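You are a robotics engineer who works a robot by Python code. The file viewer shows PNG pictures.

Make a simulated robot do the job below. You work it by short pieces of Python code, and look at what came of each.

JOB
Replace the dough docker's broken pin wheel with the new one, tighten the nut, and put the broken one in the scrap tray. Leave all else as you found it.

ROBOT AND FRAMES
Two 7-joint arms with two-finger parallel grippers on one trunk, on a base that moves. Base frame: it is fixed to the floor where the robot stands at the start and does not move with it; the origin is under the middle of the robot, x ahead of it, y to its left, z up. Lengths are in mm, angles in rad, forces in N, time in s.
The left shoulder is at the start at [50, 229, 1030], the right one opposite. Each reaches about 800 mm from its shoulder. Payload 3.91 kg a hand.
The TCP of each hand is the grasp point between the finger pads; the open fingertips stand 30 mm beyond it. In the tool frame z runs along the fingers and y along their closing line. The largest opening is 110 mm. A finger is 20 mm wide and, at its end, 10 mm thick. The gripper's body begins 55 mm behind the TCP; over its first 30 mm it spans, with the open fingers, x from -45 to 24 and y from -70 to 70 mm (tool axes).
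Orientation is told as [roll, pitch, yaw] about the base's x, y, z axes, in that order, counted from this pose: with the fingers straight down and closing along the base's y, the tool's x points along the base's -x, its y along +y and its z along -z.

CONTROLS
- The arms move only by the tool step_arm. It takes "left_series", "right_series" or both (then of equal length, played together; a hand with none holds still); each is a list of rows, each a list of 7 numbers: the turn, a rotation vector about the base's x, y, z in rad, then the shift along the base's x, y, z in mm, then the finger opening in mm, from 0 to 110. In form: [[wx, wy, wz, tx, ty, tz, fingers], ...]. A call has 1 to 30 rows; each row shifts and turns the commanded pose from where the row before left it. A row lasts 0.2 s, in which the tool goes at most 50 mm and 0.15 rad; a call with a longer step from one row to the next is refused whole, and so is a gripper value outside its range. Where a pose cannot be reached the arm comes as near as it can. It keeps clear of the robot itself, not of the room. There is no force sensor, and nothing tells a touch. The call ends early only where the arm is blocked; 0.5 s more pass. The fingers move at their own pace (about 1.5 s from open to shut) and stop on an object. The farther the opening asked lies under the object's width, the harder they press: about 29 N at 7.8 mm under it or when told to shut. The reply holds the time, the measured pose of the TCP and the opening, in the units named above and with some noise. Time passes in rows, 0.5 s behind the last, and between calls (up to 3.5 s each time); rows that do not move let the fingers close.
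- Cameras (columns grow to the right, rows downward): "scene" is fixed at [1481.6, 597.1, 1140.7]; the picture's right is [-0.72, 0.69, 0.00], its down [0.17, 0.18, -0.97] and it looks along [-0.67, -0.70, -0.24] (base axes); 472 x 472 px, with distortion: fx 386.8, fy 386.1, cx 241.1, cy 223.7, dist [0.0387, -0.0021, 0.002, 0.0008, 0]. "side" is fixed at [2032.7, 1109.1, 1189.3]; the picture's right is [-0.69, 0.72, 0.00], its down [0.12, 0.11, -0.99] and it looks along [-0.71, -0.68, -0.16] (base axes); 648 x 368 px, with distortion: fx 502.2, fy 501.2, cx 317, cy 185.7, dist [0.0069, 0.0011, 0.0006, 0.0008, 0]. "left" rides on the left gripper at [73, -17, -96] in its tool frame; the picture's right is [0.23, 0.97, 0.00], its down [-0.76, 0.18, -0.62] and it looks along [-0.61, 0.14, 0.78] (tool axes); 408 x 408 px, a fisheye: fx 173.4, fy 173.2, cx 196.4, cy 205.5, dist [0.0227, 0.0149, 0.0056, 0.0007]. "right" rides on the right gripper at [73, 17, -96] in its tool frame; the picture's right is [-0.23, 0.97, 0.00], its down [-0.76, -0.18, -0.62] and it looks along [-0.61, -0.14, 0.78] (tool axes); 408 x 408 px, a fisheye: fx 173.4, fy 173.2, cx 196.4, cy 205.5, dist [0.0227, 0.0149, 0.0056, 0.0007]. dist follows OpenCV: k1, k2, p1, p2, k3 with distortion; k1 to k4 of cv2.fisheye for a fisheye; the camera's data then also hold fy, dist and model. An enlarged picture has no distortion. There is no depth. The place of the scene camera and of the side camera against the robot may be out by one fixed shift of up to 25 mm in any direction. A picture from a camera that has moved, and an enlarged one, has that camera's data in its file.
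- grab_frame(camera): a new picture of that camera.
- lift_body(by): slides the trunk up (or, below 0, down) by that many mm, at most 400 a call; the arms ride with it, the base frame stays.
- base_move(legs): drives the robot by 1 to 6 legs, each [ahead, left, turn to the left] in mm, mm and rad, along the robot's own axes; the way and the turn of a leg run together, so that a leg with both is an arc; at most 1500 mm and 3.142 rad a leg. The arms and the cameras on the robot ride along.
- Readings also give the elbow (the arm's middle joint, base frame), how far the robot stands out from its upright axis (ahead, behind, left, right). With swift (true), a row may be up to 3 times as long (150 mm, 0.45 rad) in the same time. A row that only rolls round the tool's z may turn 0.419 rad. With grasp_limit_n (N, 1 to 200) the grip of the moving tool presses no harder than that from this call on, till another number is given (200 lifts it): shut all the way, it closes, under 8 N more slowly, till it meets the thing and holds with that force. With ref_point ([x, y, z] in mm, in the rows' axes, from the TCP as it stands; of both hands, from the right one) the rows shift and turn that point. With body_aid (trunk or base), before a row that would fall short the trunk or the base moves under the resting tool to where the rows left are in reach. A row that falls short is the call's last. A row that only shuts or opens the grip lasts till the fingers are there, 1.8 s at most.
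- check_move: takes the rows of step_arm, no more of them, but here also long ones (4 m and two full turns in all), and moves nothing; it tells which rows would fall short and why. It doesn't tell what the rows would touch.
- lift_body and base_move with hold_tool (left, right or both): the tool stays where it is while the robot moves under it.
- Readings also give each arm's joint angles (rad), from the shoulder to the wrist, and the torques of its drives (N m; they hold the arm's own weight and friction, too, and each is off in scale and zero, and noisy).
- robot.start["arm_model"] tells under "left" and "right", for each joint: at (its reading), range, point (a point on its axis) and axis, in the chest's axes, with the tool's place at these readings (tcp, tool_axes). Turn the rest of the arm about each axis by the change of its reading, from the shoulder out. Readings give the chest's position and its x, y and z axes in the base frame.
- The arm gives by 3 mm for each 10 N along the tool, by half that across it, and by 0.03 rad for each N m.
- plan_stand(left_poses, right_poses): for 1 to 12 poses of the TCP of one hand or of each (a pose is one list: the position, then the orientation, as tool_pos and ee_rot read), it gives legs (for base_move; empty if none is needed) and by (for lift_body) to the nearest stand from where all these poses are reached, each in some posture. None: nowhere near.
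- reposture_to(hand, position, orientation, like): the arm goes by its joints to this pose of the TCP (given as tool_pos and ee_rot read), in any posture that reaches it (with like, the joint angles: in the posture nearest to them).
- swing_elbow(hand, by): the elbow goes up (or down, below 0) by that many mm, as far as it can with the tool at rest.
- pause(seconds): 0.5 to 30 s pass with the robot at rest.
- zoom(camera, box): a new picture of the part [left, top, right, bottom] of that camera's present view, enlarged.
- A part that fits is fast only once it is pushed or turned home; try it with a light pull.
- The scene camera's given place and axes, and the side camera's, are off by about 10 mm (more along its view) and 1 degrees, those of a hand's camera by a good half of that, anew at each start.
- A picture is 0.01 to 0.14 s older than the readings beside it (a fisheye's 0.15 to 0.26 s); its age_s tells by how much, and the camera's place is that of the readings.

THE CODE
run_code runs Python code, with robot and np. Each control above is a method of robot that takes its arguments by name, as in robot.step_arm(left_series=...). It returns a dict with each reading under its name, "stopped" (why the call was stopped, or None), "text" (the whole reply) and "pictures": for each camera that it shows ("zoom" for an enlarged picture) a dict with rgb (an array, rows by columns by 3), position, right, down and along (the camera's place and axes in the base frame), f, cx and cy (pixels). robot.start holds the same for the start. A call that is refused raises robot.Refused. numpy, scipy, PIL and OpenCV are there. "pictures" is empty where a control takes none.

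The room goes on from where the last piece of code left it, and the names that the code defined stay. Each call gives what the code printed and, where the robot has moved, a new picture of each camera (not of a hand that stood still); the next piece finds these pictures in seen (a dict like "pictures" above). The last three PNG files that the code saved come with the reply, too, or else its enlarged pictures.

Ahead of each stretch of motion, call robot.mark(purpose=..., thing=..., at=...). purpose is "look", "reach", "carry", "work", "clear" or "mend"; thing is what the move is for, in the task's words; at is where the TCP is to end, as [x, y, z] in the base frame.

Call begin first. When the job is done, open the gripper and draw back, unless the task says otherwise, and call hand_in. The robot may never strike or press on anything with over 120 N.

Request:
begin()

```text
The code runs in /workdir/runs/start0.
time: 0.0
left_tool_pos: [307.1, 173.0, 1094.9]
left_ee_rot: [-0.001, -0.001, 0.001]
left_opening: 109.9
left_joint angles: [2.086, 0.787, -1.246, 1.984, 2.239, -2.0, 1.412]
left_joint torques: [8.03, -1.52, 4.24, -3.04, -0.04, 0.02, -0.03]
left_elbow: [251.0, 436.3, 1150.3]
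right_tool_pos: [387.6, -153.7, 1048.7]
right_ee_rot: [-0.001, -0.002, 0.0]
right_opening: 110.0
right_joint angles: [1.841, 0.668, -1.21, 1.831, -1.197, 2.011, -1.855]
right_joint torques: [12.52, -1.04, 6.83, -2.02, -0.02, -0.05, 0.06]
right_elbow: [296.0, -404.3, 1103.9]
trunk travel left (down, up): [-250.0, 253.0]
robot x, y, heading: [1.6, 2.2, -0.003]
stands out: [432.0, 295.0, 501.0, 474.0]
chest position: [-0.2, -0.1, 1030.0]
chest axes: [[1.0, 0.0, 0.0], [0.0, 1.0, 0.0], [0.0, 0.0, 1.0]]
at 0 s; pictures: scene, right, left, side
```

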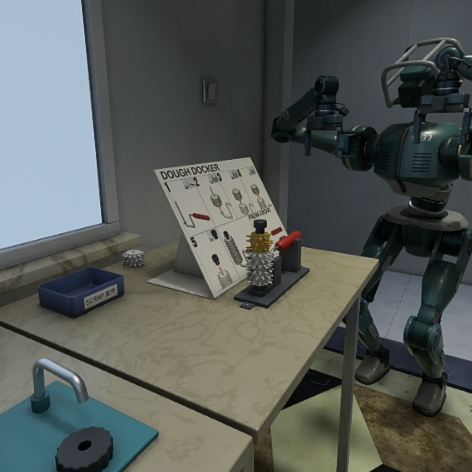

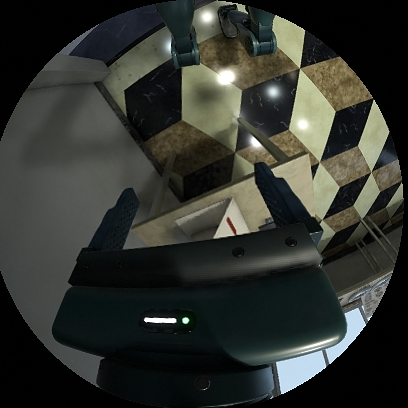

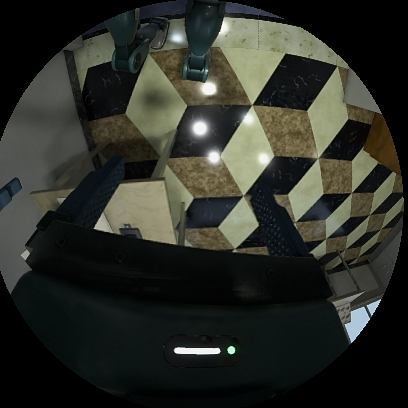

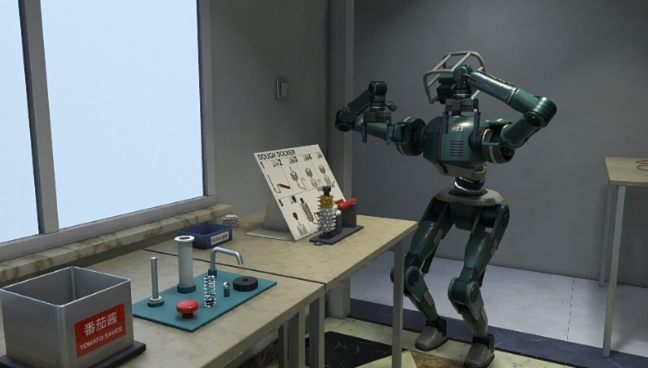

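```python
from PIL import Image
import cv2
def save(p,name):
    Image.fromarray(p['rgb'] if isinstance(p,dict) else p).save(name)
z=robot.zoom(camera='scene',box=[150,150,310,310]); print(z['text']); save(z['pictures']['zoom'],'a.png')
z=robot.zoom(camera='scene',box=[225,210,315,310]); save(z['pictures']['zoom'],'b.png')
z=robot.zoom(camera='scene',box=[30,225,160,325]); save(z['pictures']['zoom'],'c.png')
print(robot.start.keys()); print(robot.start['arm_model'])
```

```text
2.95 times; it has an f, cx and cy of its own
dict_keys(['stopped', 'text', 'time', 'left_tool_pos', 'left_ee_rot', 'left_opening', 'left_joint angles', 'left_joint torques', 'left_elbow', 'right_tool_pos', 'right_ee_rot', 'right_opening', 'right_joint angles', 'right_joint torques', 'right_elbow', 'trunk travel left (down, up)', 'robot x, y, heading', 'stands out', 'chest position', 'chest axes', 'pictures', 'arm_model'])
{'left': {'at': [2.08549, 0.78714, -1.24617, 1.98514, 2.23856, -2.00032, 1.41215], 'range': [[-1.15192, 2.96706], [-0.40143, 2.56563], [-2.56563, 2.56563], [0.03491, 2.51327], [-2.86234, 2.86234], [-2.00713, 2.00713], [-3.00197, 3.00197]], 'point': [[50.0, 164.6, 0.0], [50.0, 229.0, 0.0], [107.1, 294.9, 32.3], [249.0, 435.2, 119.9], [277.5, 356.6, 171.1], [306.8, 173.5, 256.2], [306.9, 173.5, 201.2]], 'axis': [[0.0, -1.0, 0.0], [-0.4923, 0.0, 0.8704], [-0.6144, -0.7083, -0.3475], [0.6632, -0.2251, -0.7138], [-0.1438, 0.8976, -0.4167], [-0.9874, -0.1582, 0.0], [-0.0001, 0.0002, 1.0]], 'slides': [False, False, False, False, False, False, False], 'tcp': [306.9, 173.5, 66.2], 'tool_axes': [[-1.0, -0.0002, -0.0001], [-0.0002, 1.0, -0.0002], [0.0001, -0.0002, -1.0]]}, 'right': {'at': [1.8408, 0.66776, -1.20916, 1.83033, -1.19799, 2.00992, -1.85511], 'range': [[-1.15192, 2.96706], [-0.40143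, 2.56563], [-2.56563, 2.56563], [0.03491, 2.51327], [-2.86234, 2.86234], [-2.00713, 2.00713], [-3.00197, 3.00197]], 'point': [[50.0, -164.6, 0.0], [50.0, -229.0, 0.0], [120.4, -286.6, 19.5], [293.9, -406.3, 74.8], [335.3, -331.1, 122.3], [387.1, -153.8, 209.0], [387.1, -153.8, 154.0]], 'axis': [[0.0, -1.0, 0.0], [0.2667, 0.0, -0.9638], [0.7568, -0.6192, 0.2095], [-0.4607, -0.2779, 0.843], [0.254, 0.8687, 0.4252], [-0.9598, 0.2806, 0.0], [-0.0001, 0.0, -1.0]], 'slides': [False, False, False, False, False, False, False], 'tcp': [387.1, -153.8, 19.0], 'tool_axes': [[-1.0, 0.0001, 0.0001], [0.0001, 1.0, 0.0], [-0.0001, 0.0, -1.0]]}}
at 0 s; pictures: a.png, b.png, c.png
```

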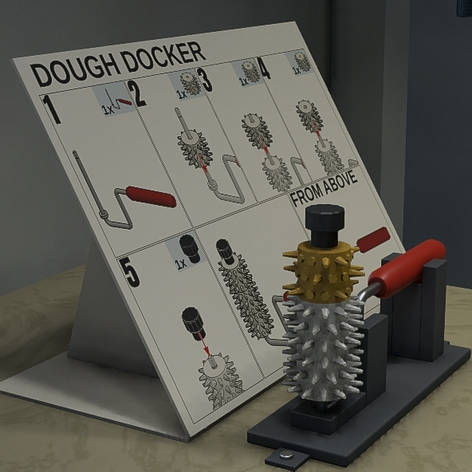

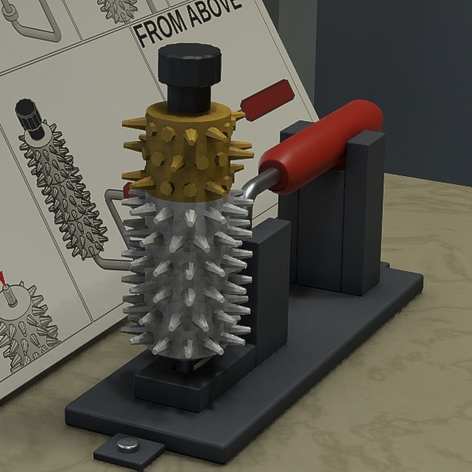

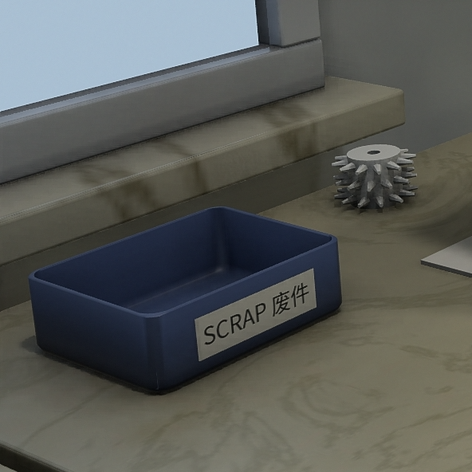

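```python
def zs(cam,box,name):
    z=robot.zoom(camera=cam,box=box); p=z['pictures']['zoom']; save(p,name); return p
pa=zs('scene',[155,160,235,240],'a.png')
pb=zs('scene',[200,155,280,235],'b.png')
pc=zs('scene',[180,220,260,300],'c.png')
print({k:v for k,v in pa.items() if k!='rgb'})
print({k:v for k,v in robot.start['pictures']['scene'].items() if k!='rgb'})
print({k:v for k,v in robot.start['pictures']['left'].items() if k!='rgb'})
```

```text
{'position': array([1481.6,  597.1, 1140.7]), 'right': array([-0.7223,  0.6916,  0.    ]), 'down': array([ 0.1686,  0.1761, -0.9698]), 'along': array([-0.6707, -0.7005, -0.2438]), 'f': 2279.5, 'cx': 507.1, 'cy': 375.9, 'age_s': 0.099}
{'position': array([1481.6,  597.1, 1140.7]), 'right': array([-0.7223,  0.6916,  0.    ]), 'down': array([ 0.1686,  0.1761, -0.9698]), 'along': array([-0.6707, -0.7005, -0.2438]), 'f': 386.8, 'cx': 241.1, 'cy': 223.7, 'fy': 386.1, 'dist': array([ 0.0387, -0.0021,  0.002 ,  0.0008,  0.    ]), 'model': 'radial', 'age_s': 0.099}
{'position': array([ 234.5,  156. , 1191.5]), 'right': array([-2.264e-01,  9.740e-01, -5.000e-04]), 'down': array([0.7616, 0.1773, 0.6233]), 'along': array([ 0.6072,  0.1407, -0.782 ]), 'f': 173.4, 'cx': 196.4, 'cy': 205.5, 'fy': 173.2, 'dist': array([0.0227, 0.0149, 0.0056, 0.0007]), 'model': 'fisheye', 'age_s': 0.223}
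at 0 s; pictures: a.png, b.png, c.png
```

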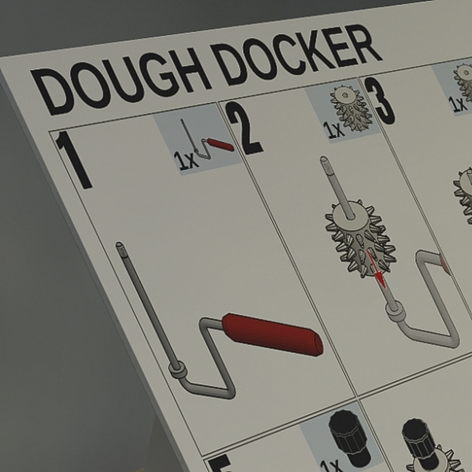

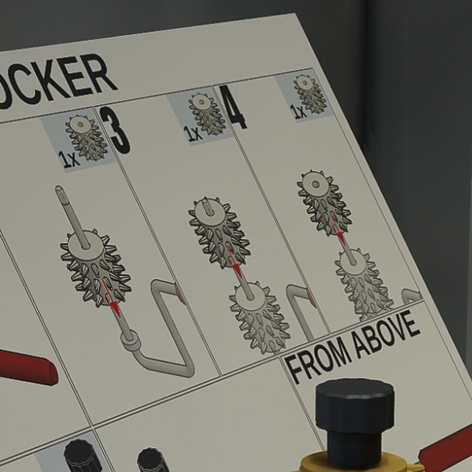

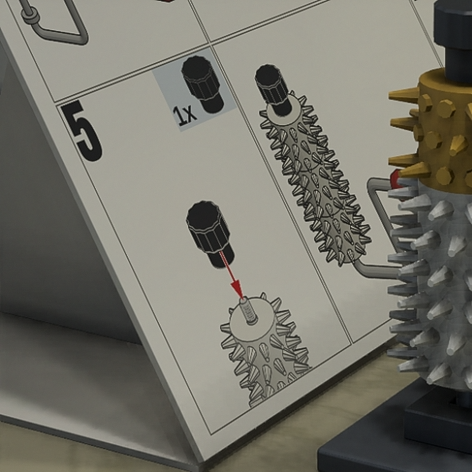

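```python
sa=zs('side',[290,175,398,255],'a.png')
sb=zs('side',[165,195,273,256],'b.png')
sc=zs('side',[240,135,400,255],'c.png')
for p in (sa,sb,sc): print({k:v for k,v in p.items() if k!='rgb'},p['rgb'].shape)
```

```text
{'position': array([2032.7, 1109.1, 1189.3]), 'right': array([-0.6934,  0.7206,  0.    ]), 'down': array([ 0.115 ,  0.1106, -0.9872]), 'along': array([-0.7113, -0.6845, -0.1596]), 'f': 2332.0, 'cx': 198.7, 'cy': 49.8, 'age_s': 0.074} (372, 648, 3)
{'position': array([2032.7, 1109.1, 1189.3]), 'right': array([-0.6934,  0.7206,  0.    ]), 'down': array([ 0.115 ,  0.1106, -0.9872]), 'along': array([-0.7113, -0.6845, -0.1596]), 'f': 3013.4, 'cx': 911.9, 'cy': -52.9, 'age_s': 0.074} (372, 648, 3)
{'position': array([2032.7, 1109.1, 1189.3]), 'right': array([-0.6934,  0.7206,  0.    ]), 'down': array([ 0.115 ,  0.1106, -0.9872]), 'along': array([-0.7113, -0.6845, -0.1596]), 'f': 1554.6, 'cx': 314.8, 'cy': 157.2, 'age_s': 0.074} (372, 648, 3)
at 0 s; pictures: a.png, b.png, c.png
```

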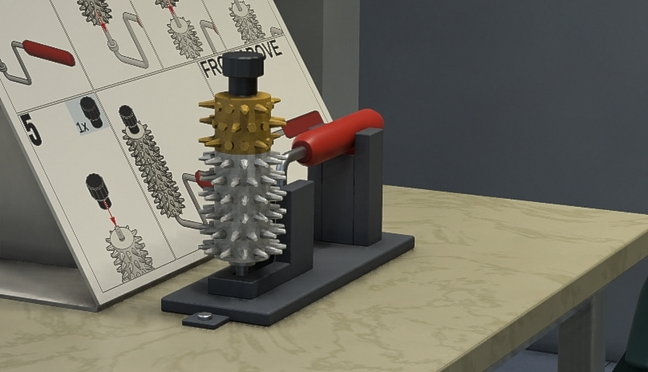

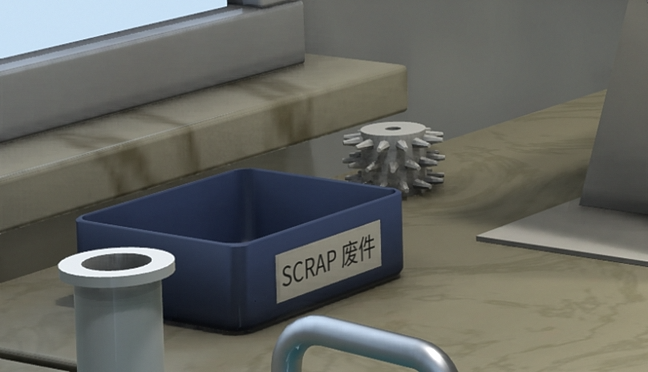

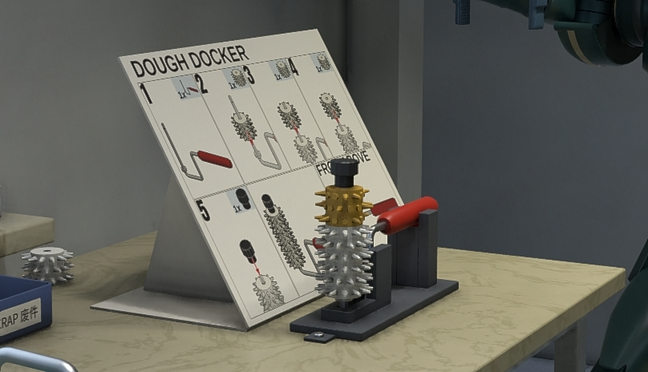

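```python
def ray(p,u,v):
    f=p['f']; fy=p.get('fy',f)
    m=p.get('model',None)
    if m is None or 'dist' not in p:
        x=(u-p['cx'])/f; y=(v-p['cy'])/fy; d=np.array([x,y,1.])
    else:
        K=np.array([[f,0,p['cx']],[0,fy,p['cy']],[0,0,1.]])
        if m=='fisheye':
            xd=(u-p['cx'])/f; yd=(v-p['cy'])/fy; rd=np.hypot(xd,yd); k=p['dist']; th=rd
            for i in range(30):
                th=th-(th*(1+k[0]*th**2+k[1]*th**4+k[2]*th**6+k[3]*th**8)-rd)/(1+3*k[0]*th**2+5*k[1]*th**4+7*k[2]*th**6+9*k[3]*th**8)
            d=np.array([np.sin(th)*xd/rd,np.sin(th)*yd/rd,np.cos(th)])
        else:
            q=cv2.undistortPoints(np.array([[[u,v]]],float),K,np.array(p['dist']))[0,0]; d=np.array([q[0],q[1],1.])
    R=np.array([p['right'],p['down'],p['along']]).T
    w=R@d
    return np.array(p['position'],float),w/np.linalg.norm(w)
def proj(p,X):
    R=np.array([p['right'],p['down'],p['along']])
    d=R@(np.array(X,float)-p['position'])
    f=p['f']; fy=p.get('fy',f); m=p.get('model',None)
    if m is None or 'dist' not in p:
        return np.array([p['cx']+f*d[0]/d[2],p['cy']+fy*d[1]/d[2]])
    k=p['dist']
    if m=='fisheye':
        r=np.hypot(d[0],d[1]); th=np.arctan2(r,d[2]); rd=th*(1+k[0]*th**2+k[1]*th**4+k[2]*th**6+k[3]*th**8)
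        return np.array([p['cx']+f*rd*d[0]/r,p['cy']+fy*rd*d[1]/r])
    K=np.array([[f,0,p['cx']],[0,fy,p['cy']],[0,0,1.]])
    return cv2.projectPoints(d.reshape(1,3),np.zeros(3),np.zeros(3),K,np.array(k))[0].ravel()
def tri(rays):
    A=np.zeros((3,3));b=np.zeros(3)
    for o,d in rays:
        M=np.eye(3)-np.outer(d,d);A+=M;b+=M@o
    X=np.linalg.solve(A,b)
    return X,[float(np.linalg.norm(np.cross(X-o,d))) for o,d in rays]
def atz(p,u,v,z):
    o,d=ray(p,u,v); return o+d*(z-o[2])/d[2]
np.set_printoptions(precision=1,suppress=True)
ra=zs('right',[130,130,330,270],'a.png')
la=zs('left',[20,140,220,280],'b.png')
for p in (ra,la): print({k:v for k,v in p.items() if k!='rgb'},p['rgb'].shape)
S0=robot.start['pictures']
sb0=zs('scene',[225,210,315,310],'c.png')
print(tri([ray(sb0,190,52),ray(sa,243,55)]))
print(tri([ray(sb0,128,443),ray(sa,204,316)]))
print(tri([ray(S0['scene'],378.5,260),ray(S0['side'],417,222)]))
```

```text
{'position': array([ 313.9, -135.7, 1143.5]), 'right': array([0.2, 1. , 0. ]), 'down': array([ 0.8, -0.2,  0.6]), 'along': array([ 0.6, -0.1, -0.8]), 'f': 283.0, 'cx': 120.8, 'cy': 217.0, 'age_s': 0.245} (408, 408, 3)
{'position': array([ 234.5,  156. , 1191.5]), 'right': array([-0.2,  1. , -0. ]), 'down': array([0.8, 0.2, 0.6]), 'along': array([ 0.6,  0.1, -0.8]), 'f': 232.9, 'cx': 374.0, 'cy': 193.0, 'age_s': 0.223} (408, 408, 3)
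(array([807.8, -31.8, 915.5]), [4.962851564728645, 4.9628515647288864])
(array([917.4,  34.3, 754.7]), [4.827124564272609, 4.827124564272519])
(array([390.8,  69. , 739.2]), [1.0432005743072128, 1.0432005743073811])
at 0 s; pictures: a.png, b.png, c.png
```

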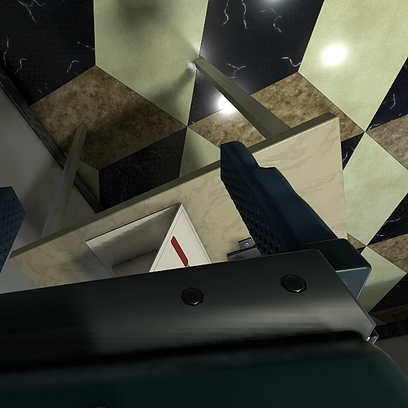

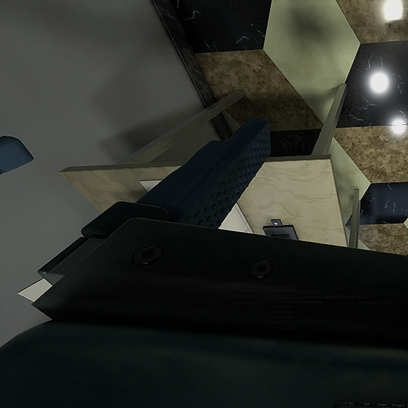

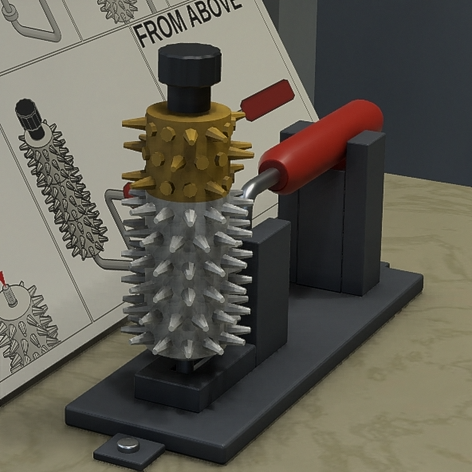

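```python
print('corner L',tri([ray(ra,338,117),ray(la,331,159)]))
print('corner L all',tri([ray(ra,338,117),ray(la,331,159),ray(S0['scene'],378.5,260),ray(S0['side'],417,222)]))
print('corner R',tri([ray(ra,9,253),ray(la,61,171)]))
print('tab',tri([ray(ra,245,243),ray(la,276,223)]))
print('card foot',tri([ray(ra,181,203),ray(la,236,205)]))
for zt in (720,735,750):
    print(zt)
    for n,(u,v),(u2,v2) in [('corner',(378.5,260),(417,222)),('wheel',(133,265),(230.5,226)),('traycorner',(74,317),(205,250)),('cardfront',(214,298),(296,241)),('cardleft',(147,282),(244,235)),('tab',(246,306),(319,243))]:
        print(n,atz(S0['scene'],u,v,zt),atz(S0['side'],u2,v2,zt))
```

```text
corner L (array([509.9, 123.6, 752.1]), [3.9995119149530556, 3.9995119149529765])
corner L all (array([496.9, 122.8, 770.8]), [12.40536174327996, 3.23787551968925, 8.270421745612552, 11.72136996025938])
corner R (array([ 638.8, -421.7,  779.4]), [5.3914115442013, 5.391411544201459])
tab (array([722.5,   5.7, 763.2]), [0.507331879558445, 0.5073318795584264])
card foot (array([642.2, -89.3, 759.9]), [30.756565121404815, 30.756565121404893])
720
corner [336.   43.2 720. ] [324.4  26.1 720. ]
wheel [ 934.2 -463.   720. ] [ 888.4 -461.6  720. ]
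traycorner [1197.4 -247.4  720. ] [1144.  -253.7  720. ]
cardfront [ 906.4 -102.6  720. ] [ 862.3 -118.7  720. ]
cardleft [ 973.9 -311.9  720. ] [ 937.2 -314.1  720. ]
tab [879.4 -14.8 720. ] [825.3 -43.4 720. ]
735
corner [376.9  63.  735. ] [379.   60.7 735. ]
wheel [ 953.7 -425.2  735. ] [ 925.  -411.4  735. ]
traycorner [1207.6 -217.3  735. ] [1172.4 -210.1  735. ]
cardfront [926.9 -77.7 735. ] [899.7 -79.4 735. ]
cardleft [ 992.  -279.5  735. ] [ 972.2 -268.6  735. ]
tab [900.9   7.  735. ] [863.9  -6.5 735. ]
750
corner [417.7  82.7 750. ] [433.6  95.3 750. ]
wheel [ 973.2 -387.4  750. ] [ 961.6 -361.2  750. ]
traycorner [1217.7 -187.2  750. ] [1200.8 -166.6  750. ]
cardfront [947.4 -52.7 750. ] [937.1 -40.2 750. ]
cardleft [1010.1 -247.1  750. ] [1007.2 -223.1  750. ]
tab [922.4  28.8 750. ] [902.5  30.3 750. ]
at 0 s; pictures: none, as the robot has not moved
```

```python
def grid(p,name,scale=2,step=50,pts=None):
    im=cv2.resize(p['rgb'] if isinstance(p,dict) else p,None,fx=scale,fy=scale,interpolation=cv2.INTER_CUBIC).copy()
    if pts is not None:
        for q in pts:
            cv2.drawMarker(im,(int(round((q[0]+.5)*scale-.5)),int(round((q[1]+.5)*scale-.5))),(255,0,255),cv2.MARKER_CROSS,9,1)
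    Image.fromarray(im).save(name)
def bright(p,g=0.6):
    return (255*(p['rgb']/255.)**g).astype(np.uint8)
R0=np.array(robot.start['right_tool_pos']);L0=np.array(robot.start['left_tool_pos'])
tips=[R0+[0,60,-30],R0+[0,-60,-30],L0+[0,60,-30],L0+[0,-60,-30]]
h1=zs('scene',[285,85,365,165],'a.png'); h2=zs('scene',[392,75,472,155],'b.png'); h3=zs('side',[350,75,500,160],'c.png')
for h,n in ((h1,'a.png'),(h2,'b.png'),(h3,'c.png')):
    P=[proj(h,t) for t in tips]; print(np.array(P)); grid(bright(h),n,2,pts=P)
```

```text
[[ 315.   474.4]
 [ 136.3  459.8]
 [1027.6  412.2]
 [ 767.6  399.8]]
[[-307.1  530.7]
 [-486.5  516.1]
 [ 408.4  468.3]
 [ 147.3  455.9]]
[[152.  316.2]
 [ 51.1 309. ]
 [522.5 278.6]
 [396.8 272.3]]
at 0 s; pictures: a.png, b.png, c.png
```

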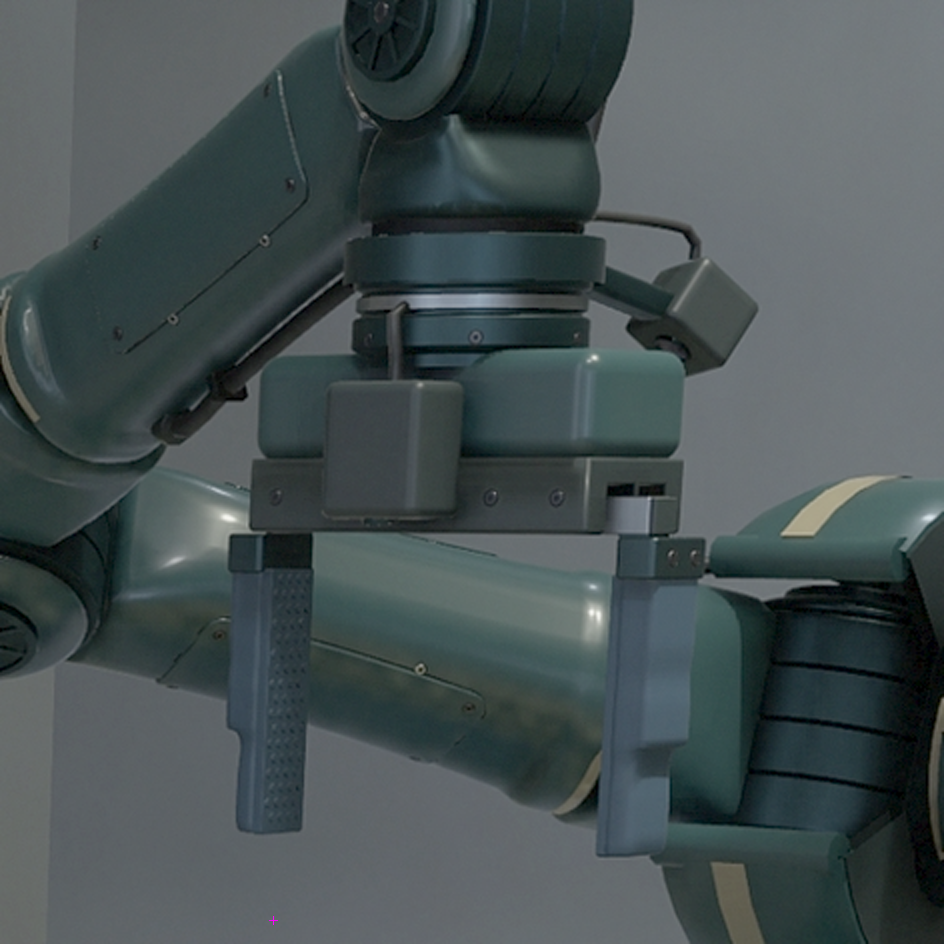

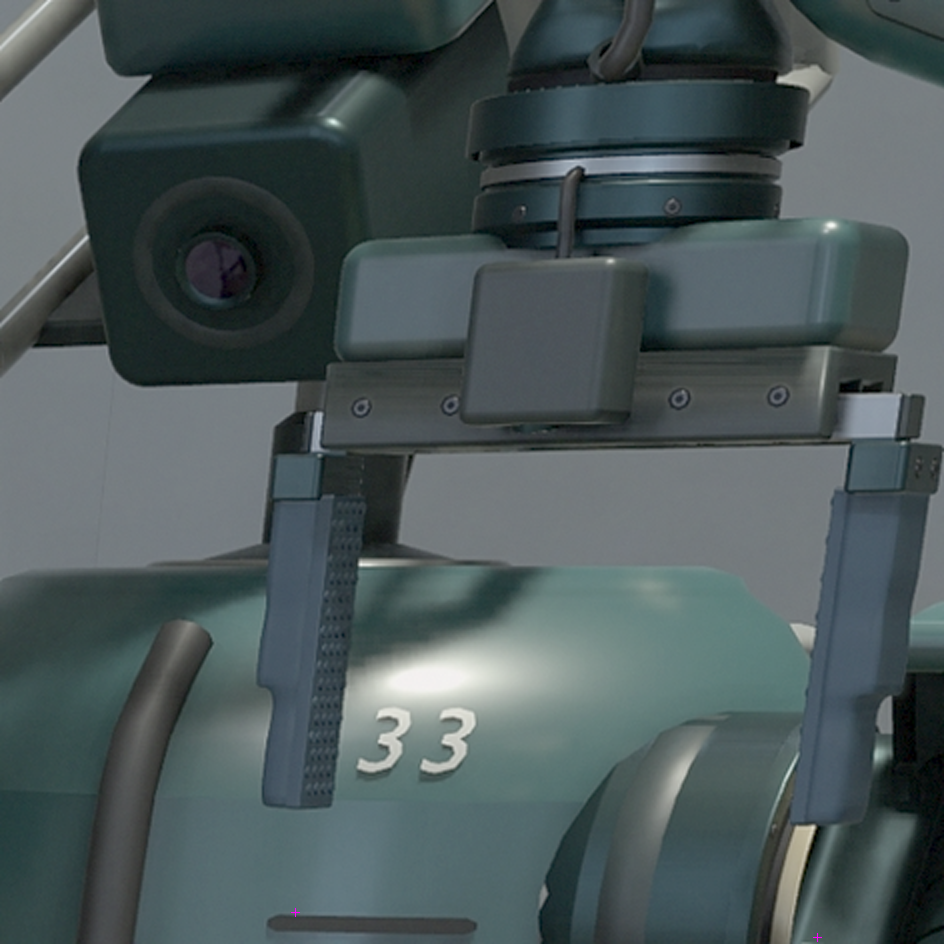

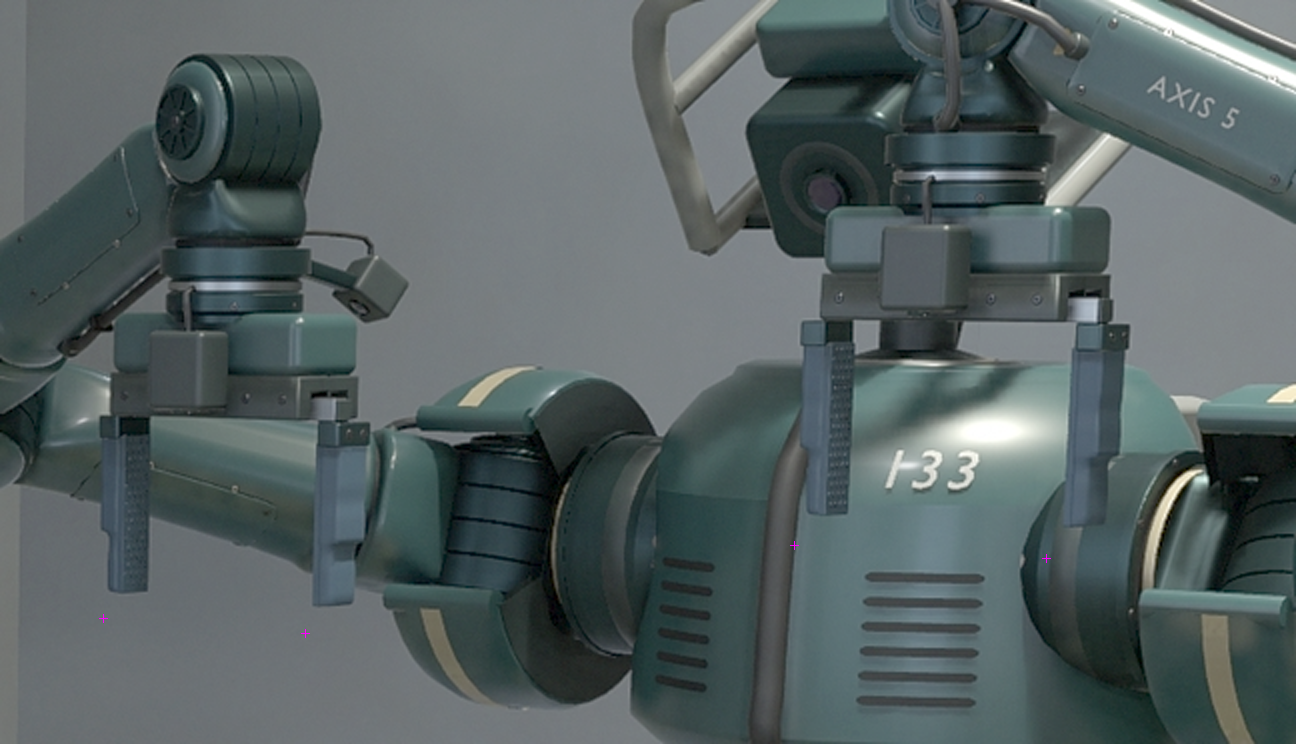

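```python
sct=zs('scene',[30,225,160,325],'x.png')
t1=zs('scene',[310,230,410,330],'a.png'); t2=zs('side',[330,200,470,280],'b.png'); t3=zs('side',[340,150,648,368],'c.png')
grid(bright(t1,.8),'a.png',2);grid(bright(t2,.8),'b.png',2);grid(bright(t3,.7),'c.png',2)
```

```text
at 0 s; pictures: a.png, b.png, c.png
```

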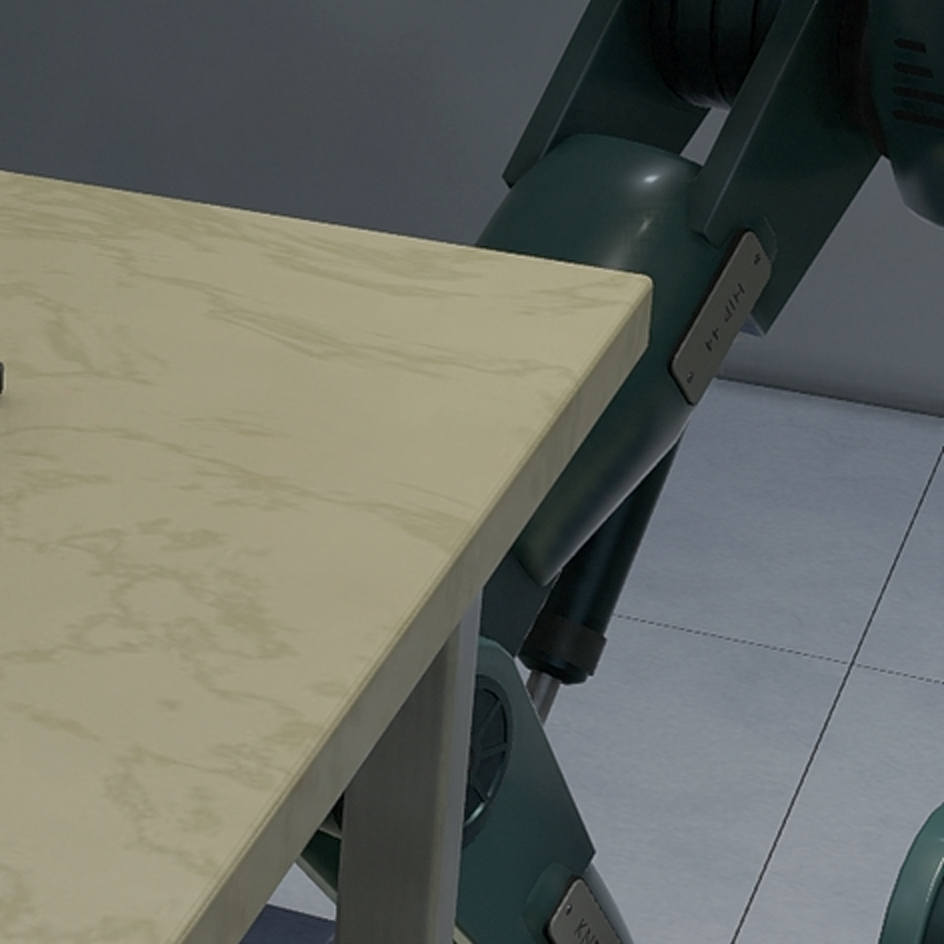

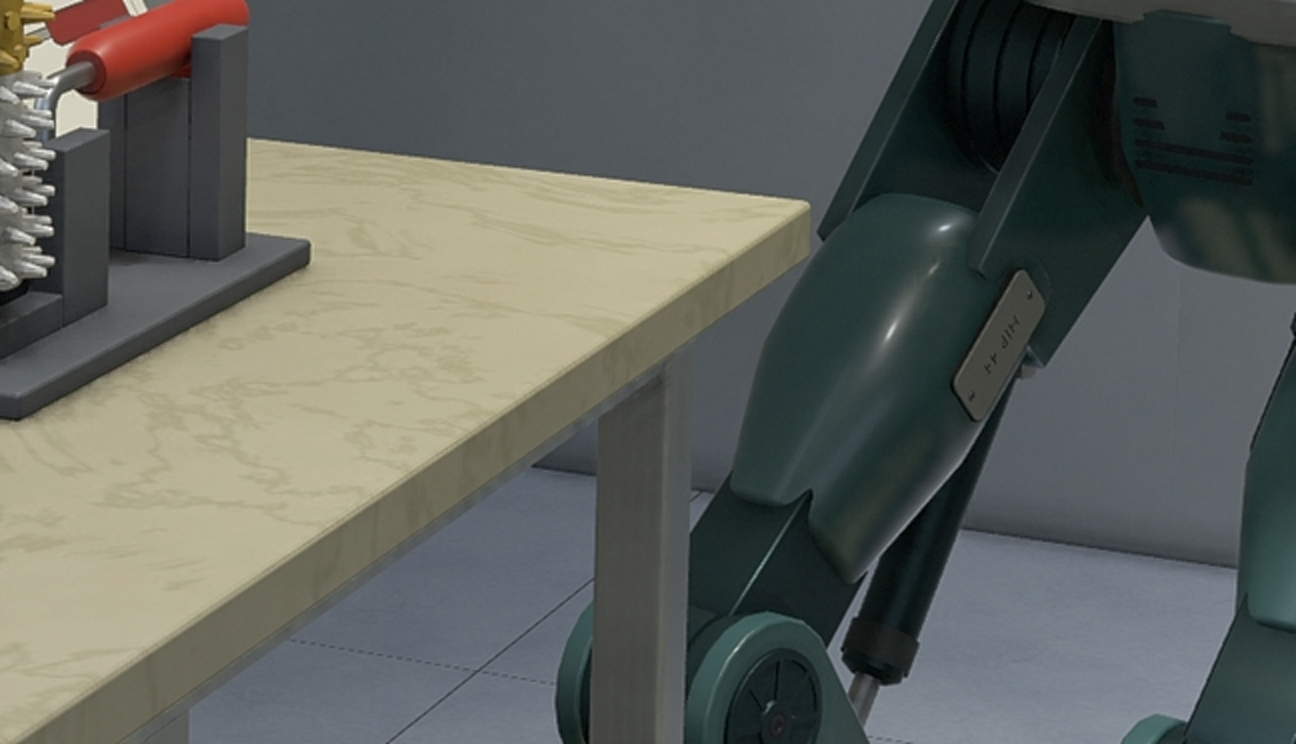

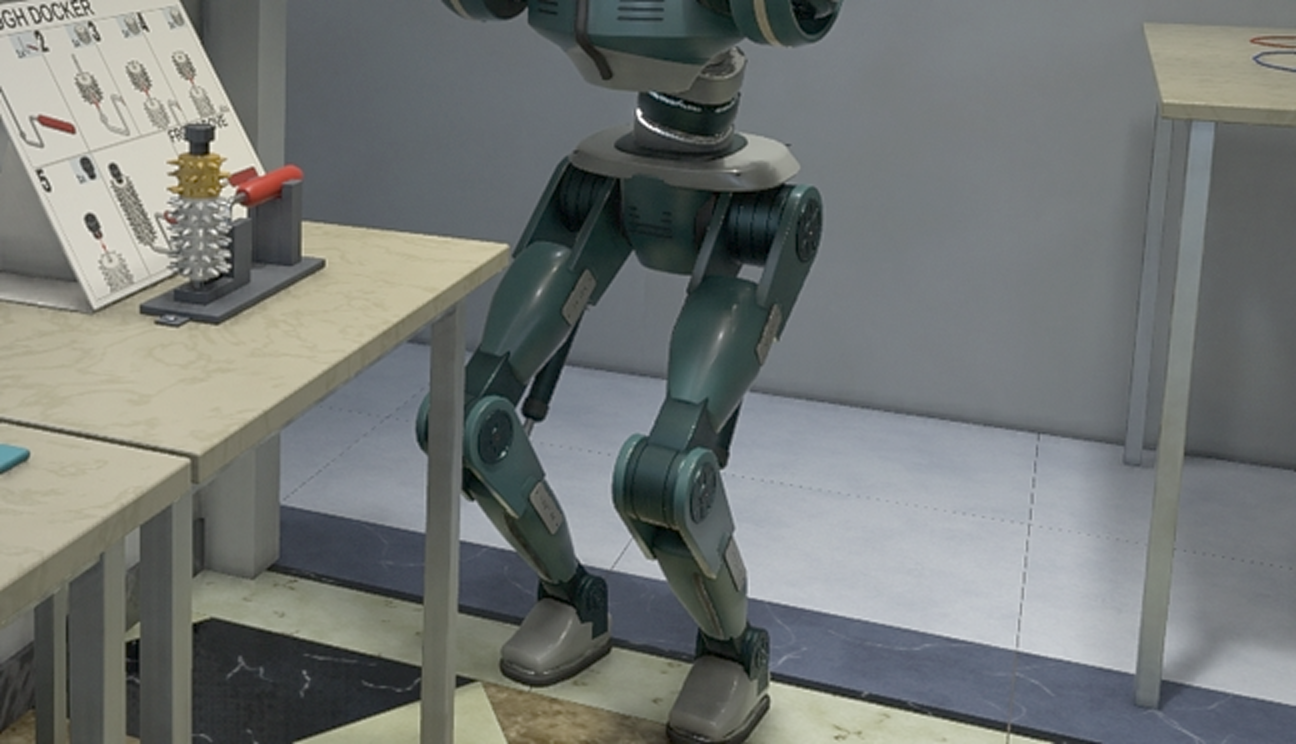

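```python
from scipy.optimize import least_squares
from scipy.spatial.transform import Rotation as Rot
def corr(p,x):
    q=dict(p); Rm=Rot.from_rotvec(x[3:6]).as_matrix()
    q['position']=np.array(p['position'])+x[:3]
    for k in ('right','down','along'): q[k]=Rm@np.array(p[k])
    return q
H=lambda a,b:((a+.5)/2-.5,(b+.5)/2-.5)
known=[('scene',h1,H(270,831),tips[1]),('scene',h1,H(632,854),tips[0]),('scene',h2,H(298,806),tips[3]),('scene',h2,H(828,822),tips[2]),
('side',h3,H(128,591),tips[1]),('side',h3,H(333,604),tips[0]),('side',h3,H(828,514),tips[3]),('side',h3,H(1086,525),tips[2])]
obs={
'nut':[('scene',sb0,(190,52)),('side',sa,(243,56))],
'bolt':[('scene',sb0,(128,443)),('side',sa,(204,316))],
'corner':[('scene',t1,H(654,277)),('side',t2,H(812,203)),('right',ra,(339,116)),('left',la,(331,159))],
'cornerR':[('right',ra,(9,253)),('left',la,(61,171))],
'tab2':[('right',ra,(245,243)),('left',la,(276,223))],
'cardTL':[('scene',pa,(1,57)),('side',sc,(119,57))],
'cardTR':[('scene',pb,(294,13)),('side',sc,(317,29))],
'cardF':[('scene',pc,(203,471)),('side',sa,(98,311))],
'cardB':[('scene',sct,(421,263)),('side',sb,(476,240))],
'wheel':[('scene',sct,(374,152)),('side',sb,(393,129))],
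'tr1':[('scene',sct,(29,274)),('side',sb,(76,219))],
'tr2':[('scene',sct,(217,206)),('side',sb,(243,168))],
'tr3':[('scene',sct,(338,238)),('side',sb,(403,191))],
'tr4':[('scene',sct,(153,317)),('side',sb,(243,246))],
'sill':[('scene',sct,(404,90)),('side',sb,(407,66))],
'corner2':[('scene',S0['scene'],(257,431)),('side',t3,H(197,458))],
}
names=list(obs); cams=['scene','side','right','left']
X0=np.array([tri([ray(p,*uv) for c,p,uv in obs[n]])[0] for n in names])
def res(x):
    C={c:x[6*i:6*i+6] for i,c in enumerate(cams)}; sh=x[24:27]; zt=x[27]; X=x[28:].reshape(-1,3); r=[]
    for c in cams:
        if c in('scene','side'): r+=list((C[c][:3]-sh)/8)+list(C[c][3:]/0.012)
        else: r+=list(C[c][:3]/4)+list(C[c][3:]/0.007)
    r+=list(sh/12)
    for c,p,uv,P in known: r+=list((proj(corr(p,C[c]),P)-uv)/1.5)
    for n,P in zip(names,X):
        for c,p,uv in obs[n]: r+=list((proj(corr(p,C[c]),P)-uv)/(1.5 if n!='corner2' else 2))
        if n in('corner','cornerR','cardF','cardB','corner2'): r.append((P[2]-zt)/1)
        if n in('bolt','tab2'): r.append((P[2]-zt-5)/2)
    D=dict(zip(names,X))
    r+=[(D['tr1'][2]-D[k][2])/.5 for k in('tr2','tr3','tr4')]+[(D['cardTL'][2]-D['cardTR'][2])/.5]
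    e=D['corner2']-D['corner'];e/=np.linalg.norm(e)
    r.append(e@(D['cornerR']-D['corner'])/3)
    return np.array(r)
s=least_squares(res,np.r_[np.zeros(27),765,X0.ravel()],x_scale='jac')
CC={c:s.x[6*i:6*i+6] for i,c in enumerate(cams)}
for c in cams: print(c,CC[c][:3],np.degrees(CC[c][3:]))
print('cost',s.cost,'zt',s.x[27]); D=dict(zip(names,s.x[28:].reshape(-1,3)))
cov=np.linalg.inv(s.jac.T@s.jac); sd=np.sqrt(np.diag(cov))[28:].reshape(-1,3)
eu=D['corner2']-D['corner'];eu[2]=0;eu/=np.linalg.norm(eu);ev=np.array([eu[1],-eu[0],0]);print(np.degrees(np.arctan2(eu[1],eu[0])))
for n,q in zip(names,sd): print(n,D[n],q,'uv',np.array([eu@(D[n]-D['corner']),ev@(D[n]-D['corner'])]))
tc=corr(t3,CC['side'])
for n,uv in [('other leg',H(1147,705)),('other leg2',H(1135,463)),('toeR',H(520,682)),('toeL',H(690,742))]: print(n,atz(tc,*uv,0))
```

```text
scene [  5.6  -9.1 -25.6] [-0.  -0.  -0.5]
side [ -1.4 -17.9 -11.7] [-0.  -0.1 -0. ]
right [-2.9  1.4  3. ] [-0.2 -0.   0.5]
left [ 1.9  0.2 -2. ] [ 0.4  0.1 -0. ]
cost 10.08266583967674 zt 757.8584809142541
15.41658922448012
nut [922.4  64.9 927.5] [13.4 12.6  4.1] uv [386.8 169.7]
bolt [969.8  74.8 762.9] [4.3 5.  2.4] uv [435.  172.8]
corner [504.4 125.7 757.7] [3.5 2.  1.6] uv [0. 0.]
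cornerR [ 658.8 -439.8  757.8] [4.9 5.5 2.1] uv [ -1.6 586.3]
tab2 [720.8  10.2 762.9] [5.9 3.4 2.7] uv [177.8 168.9]
cardTL [1029.8 -149.2 1024.1] [ 8.4 13.2  2.6] uv [433.3 404.7]
cardTR [ 631.1 -251.2 1024.1] [20.6 20.2  2.7] uv [ 21.9 397.1]
cardF [998.6   5.5 758.1] [3.5 5.1 2.1] uv [444.4 247.3]
cardB [1050.5 -180.9  758. ] [3.5 6.6 2.1] uv [444.9 440.7]
wheel [1010.  -308.6  793.4] [ 6.  10.3  3.3] uv [371.9 553.1]
tr1 [1269.9 -217.7  804.4] [2.6 7.4 2.8] uv [646.6 534.6]
tr2 [1150.3 -250.4  804.3] [3.2 7.2 2.8] uv [522.6 534.3]
tr3 [1122.6 -147.3  804.4] [3.2 6.4 2.8] uv [523.3 427.6]
tr4 [1243.1 -112.8  804.5] [2.7 6.7 2.8] uv [648.6 426.3]
sill [ 932.3 -398.6  806.5] [ 7.9 12.8  3.6] uv [273.1 619.2]
corner2 [1197.1  316.8  757.7] [4.5 4.6 2.1] uv [718.5   0. ]
other leg [-498.1  536.1    0. ]
other leg2 [-1522.4   251.7     0. ]
toeR [  44.2 -126.    -0. ]
toeL [ 30.2 126.9   0. ]
at 0 s; pictures: none, as the robot has not moved
```

```python
C0=D['corner'].copy(); C0[2]=0; TH=np.arctan2(eu[1],eu[0]); ZT=758
def W(u,v,z=0): return C0+eu*u+ev*v+np.array([0,0,z])
def UV(P): P=np.array(P,float); return np.array([eu@(P-C0),ev@(P-C0),P[2]])
lc=corr(la,CC['left']); rc=corr(ra,CC['right'])
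for uv in [(178,2),(210,70),(236,115)]: print('wall',UV(atz(lc,*uv,0)))
for uv in [(10,82),(60,150),(95,205)]: print('wall r',UV(atz(rc,*uv,0)))
print('pillar',UV(atz(tc,*H(255,578),0)),UV(atz(tc,*H(280,560),0)))
def aty(p,u,v,y):
    o,d=ray(p,u,v); return o+d*(y-o[1])/d[1]
print('knee',aty(tc,*H(705,488),175),'hip',aty(tc,*H(808,235),180),'kneeR',aty(tc,*H(492,440),-78))
print('chest',aty(corr(h3,CC['side']),*H(925,600),0))
for nm,kw in [('wheel R',dict(right_poses=[list(W(372,553,790))+[0,0,TH]])),
              ('wheel L',dict(left_poses=[list(W(372,553,790))+[0,0,TH]])),
              ('front',dict(left_poses=[list(W(390,171,920))+[0,0,TH-1.57],list(W(585,475,795))+[0,0,TH-1.57]],right_poses=[list(W(390,171,920))+[0,0,TH-1.57]])),
              ('all',dict(left_poses=[list(W(390,171,920))+[0,0,TH]],right_poses=[list(W(390,171,920))+[0,0,TH],list(W(372,553,790))+[0,0,TH]]))]:
    try:
        r=robot.plan_stand(**kw); print(nm,r['text'])
    except Exception as e: print(nm,'ERR',e)
```

```text
wall [-297.5  660.3    0. ]
wall [-56.2 650.2   0. ]
wall [153.4 616.9   0. ]
wall r [-217.2  696.     0. ]
wall r [ 96.6 692.    0. ]
wall r [422.4 711.8   0. ]
pillar [-647.5  603.     0. ] [-731.2  597.     0. ]
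knee [124.8 175.  393.3] hip [-122.5  180.   671.8] kneeR [210.2 -78.  414.5]
chest [   8.     0.  1003.9]
wheel R legs: [[375.0, -225.0, 0.0], [0.0, 0.0, 0.524]]
by: 0.0
wheel L legs: [[375.0, -225.0, 0.0], [0.0, 0.0, -1.047]]
by: 0.0
front legs: None
by: None
all legs: None
by: None
at 0 s; pictures: scene, side
```

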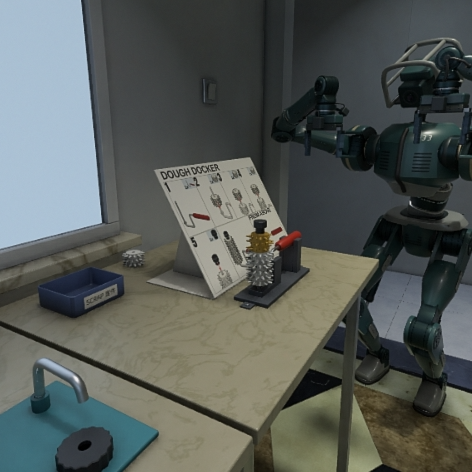

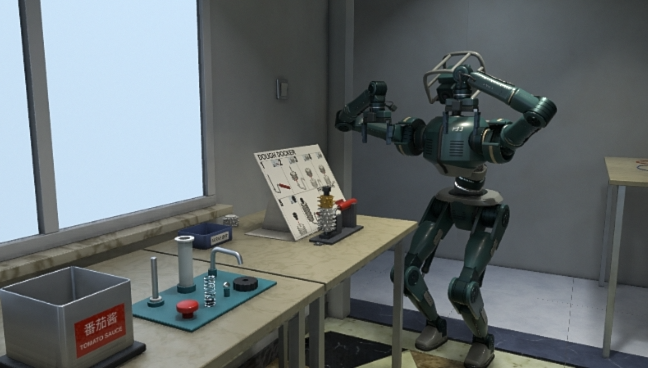

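```python
SC=corr(S0['scene'],CC['scene']); SD=corr(S0['side'],CC['side'])
def atv(p,u,v,vv):
    o,d=ray(p,u,v); t=(vv-ev@(o-C0))/(ev@d); return UV(o+t*d)
print('switch',atv(SC,209,90,690),atv(SD,282,88,690), UV(tri([ray(SC,209,90),ray(SD,282,88)])[0]))
print('frame',atv(SC,119,225,680),atv(SD,216,200,680),UV(tri([ray(SC,119,225),ray(SD,216,200)])[0]))
print('leg',atv(SD,397,300,50),atv(SC,347,400,50))
AM=robot.start['arm_model']
def fk(hand,q):
    m=AM[hand]; T=np.eye(4); pts=[]
    for i in range(7):
        a=np.array(m['axis'][i]);p=np.array(m['point'][i]); pts.append(T[:3,:3]@p+T[:3,3])
        Ri=Rot.from_rotvec(a/np.linalg.norm(a)*(q[i]-m['at'][i])).as_matrix(); Ti=np.eye(4);Ti[:3,:3]=Ri;Ti[:3,3]=p-Ri@p; T=T@Ti
    return T[:3,:3]@np.array(m['tcp'])+T[:3,3], T[:3,:3]@np.array(m['tool_axes']).T, np.array(pts)
RD=np.diag([-1.,1,-1])
def Rof(rpy): return Rot.from_euler('xyz',rpy).as_matrix()@RD
def rpyof(Rm): return Rot.from_matrix(Rm@RD).as_euler('xyz')
w1=zs('scene',[113,238,153,278],'a.png'); w2=zs('side',[195,200,265,240],'b.png')
grid(bright(w1,.7),'a.png',2); grid(bright(w2,.7),'b.png',2)
g=robot.grab_frame(camera='right'); print(g['text'], g.keys())
```

```text
switch [-188.7  690.  1247.5] [-187.4  690.  1248.3] [-202.3  699.5 1248.9]
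frame [299.9 680.  834.9] [295.1 680.  825.5] [298.6 679.2 830.4]
leg [ 58.3  50.  470.4] [ 45.6  50.  321.3]
taken dict_keys(['stopped', 'text', 'taken', 'pictures'])
at 0 s; pictures: a.png, b.png
```

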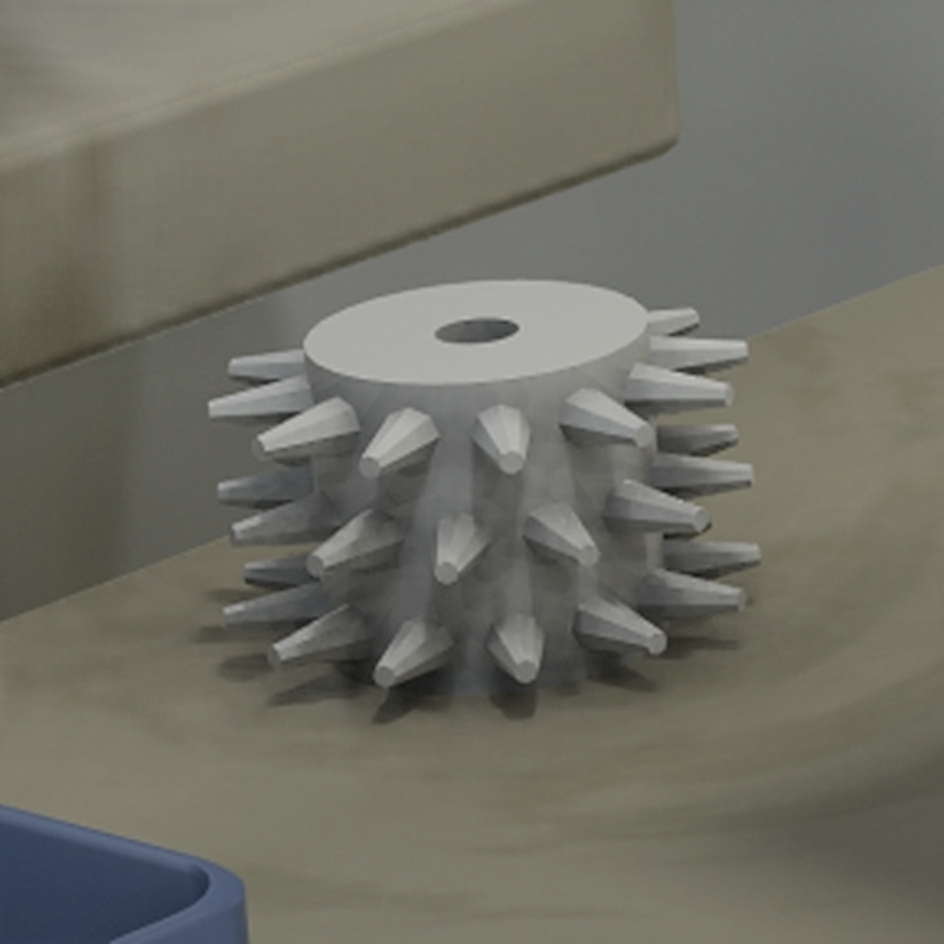

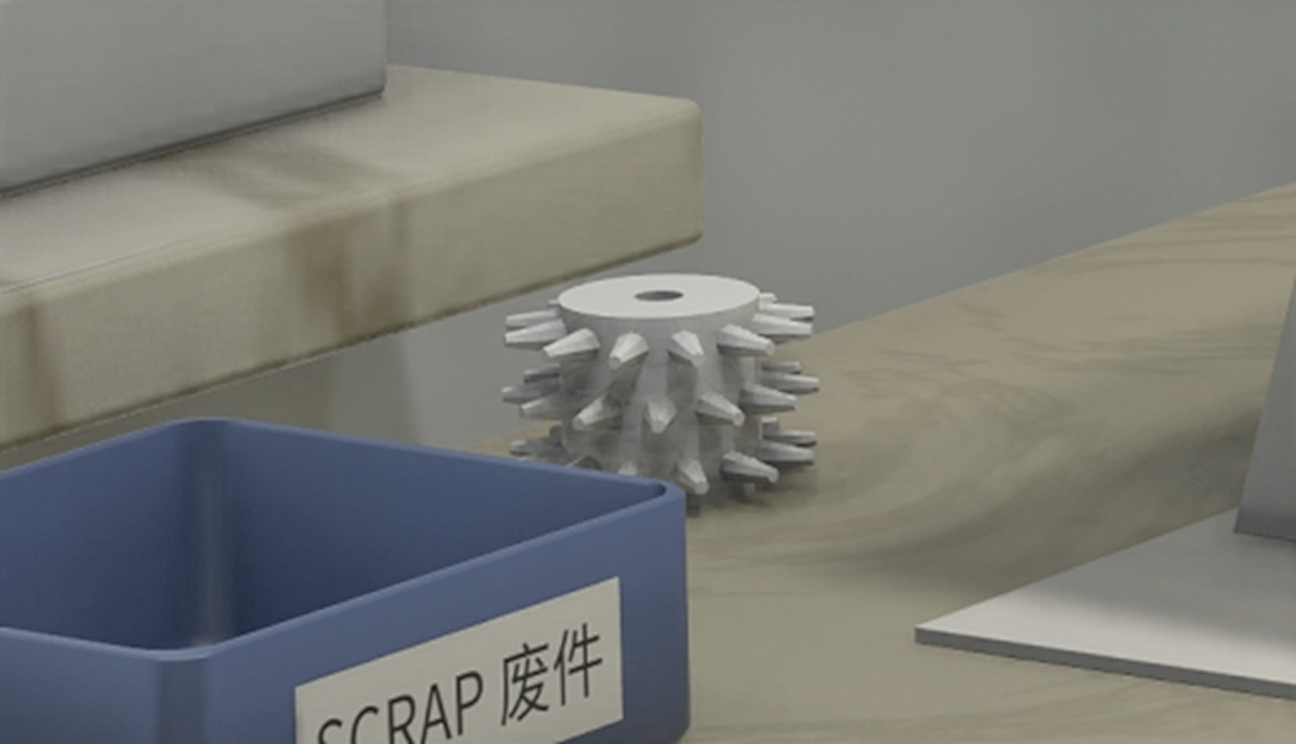

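```python
LOG=[]
def show(r):
    global last
    last=r; LOG.append({k:v for k,v in r.items() if k!='pictures'}); print(r['text'])
def leg_to(cur,tgt):
    dx=np.array(tgt[:2])-np.array(cur[:2]); th=tgt[2]-cur[2]; c,s_=np.cos(cur[2]),np.sin(cur[2])
    d=np.array([c*dx[0]+s_*dx[1],-s_*dx[0]+c*dx[1]])
    if abs(th)>1e-6:
        V=np.array([[np.sin(th),-(1-np.cos(th))],[1-np.cos(th),np.sin(th)]])/th; d=np.linalg.solve(V,d)
    return [float(d[0]),float(d[1]),float(th)]
robot.mark(purpose='reach',thing='new pin wheel',at=[float(a) for a in W(372,553,795)])
r=robot.lift_body(by=150); show(r)
P=W(-230,205); lg=leg_to([0,0,0],[P[0],P[1],0.45]); print(P,lg)
r=robot.base_move(legs=[lg]); show(r)
```

```text
time: 2.4
left_tool_pos: [306.7, 174.3, 1244.6]
left_ee_rot: [-0.001, -0.001, 0.003]
left_opening: 109.9
left_joint angles: [2.084, 0.789, -1.246, 1.986, 2.238, -2.0, 1.412]
left_joint torques: [8.85, -2.08, 4.54, -3.4, 0.07, -0.06, -0.05]
left_elbow: [250.0, 436.8, 1299.3]
right_tool_pos: [386.4, -153.6, 1198.1]
right_ee_rot: [-0.001, -0.002, 0.0]
right_opening: 110.0
right_joint angles: [1.841, 0.668, -1.211, 1.831, -1.199, 2.007, -1.855]
right_joint torques: [12.93, -1.38, 7.06, -2.1, 0.06, 0.04, 0.02]
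right_elbow: [294.5, -408.4, 1251.8]
trunk travel left (down, up): [-400.0, 103.0]
robot x, y, heading: [1.6, 2.2, -0.003]
stands out: [432.0, 295.0, 502.0, 475.0]
chest position: [-0.9, 0.8, 1180.0]
chest axes: [[1.0, 0.0, -0.0002], [0.0, 1.0, 0.0], [0.0002, 0.0, 1.0]]
[ 337.2 -133.     0. ] [301.5788784663563, -206.63934640565162, 0.45]
time: 9.3
left_tool_pos: [532.6, 160.4, 1246.4]
left_ee_rot: [0.0, 0.001, 0.44]
left_opening: 109.9
left_joint angles: [2.086, 0.787, -1.246, 1.984, 2.239, -2.0, 1.412]
left_joint torques: [7.99, -1.63, 4.21, -3.19, -0.05, 0.04, -0.04]
left_elbow: [370.1, 370.7, 1301.1]
right_tool_pos: [745.7, -100.8, 1199.1]
right_ee_rot: [-0.001, -0.001, 0.44]
right_opening: 110.0
right_joint angles: [1.841, 0.668, -1.211, 1.831, -1.197, 2.009, -1.857]
right_joint torques: [12.49, -0.98, 6.81, -1.95, -0.04, -0.04, 0.07]
right_elbow: [768.4, -371.5, 1258.0]
trunk travel left (down, up): [-400.0, 103.0]
robot x, y, heading: [328.0, -126.3, 0.442]
stands out: [432.0, 295.0, 501.0, 474.0]
chest position: [328.9, -127.5, 1179.2]
chest axes: [[0.9047, 0.426, 0.0], [-0.426, 0.9047, 0.0], [0.0, 0.0, 1.0]]
stopped in leg 1: the robot was blocked (the scanner: something stands in the base's way); the commanded pose is now the measured one
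at 9 s; pictures: scene, right, left, side
```

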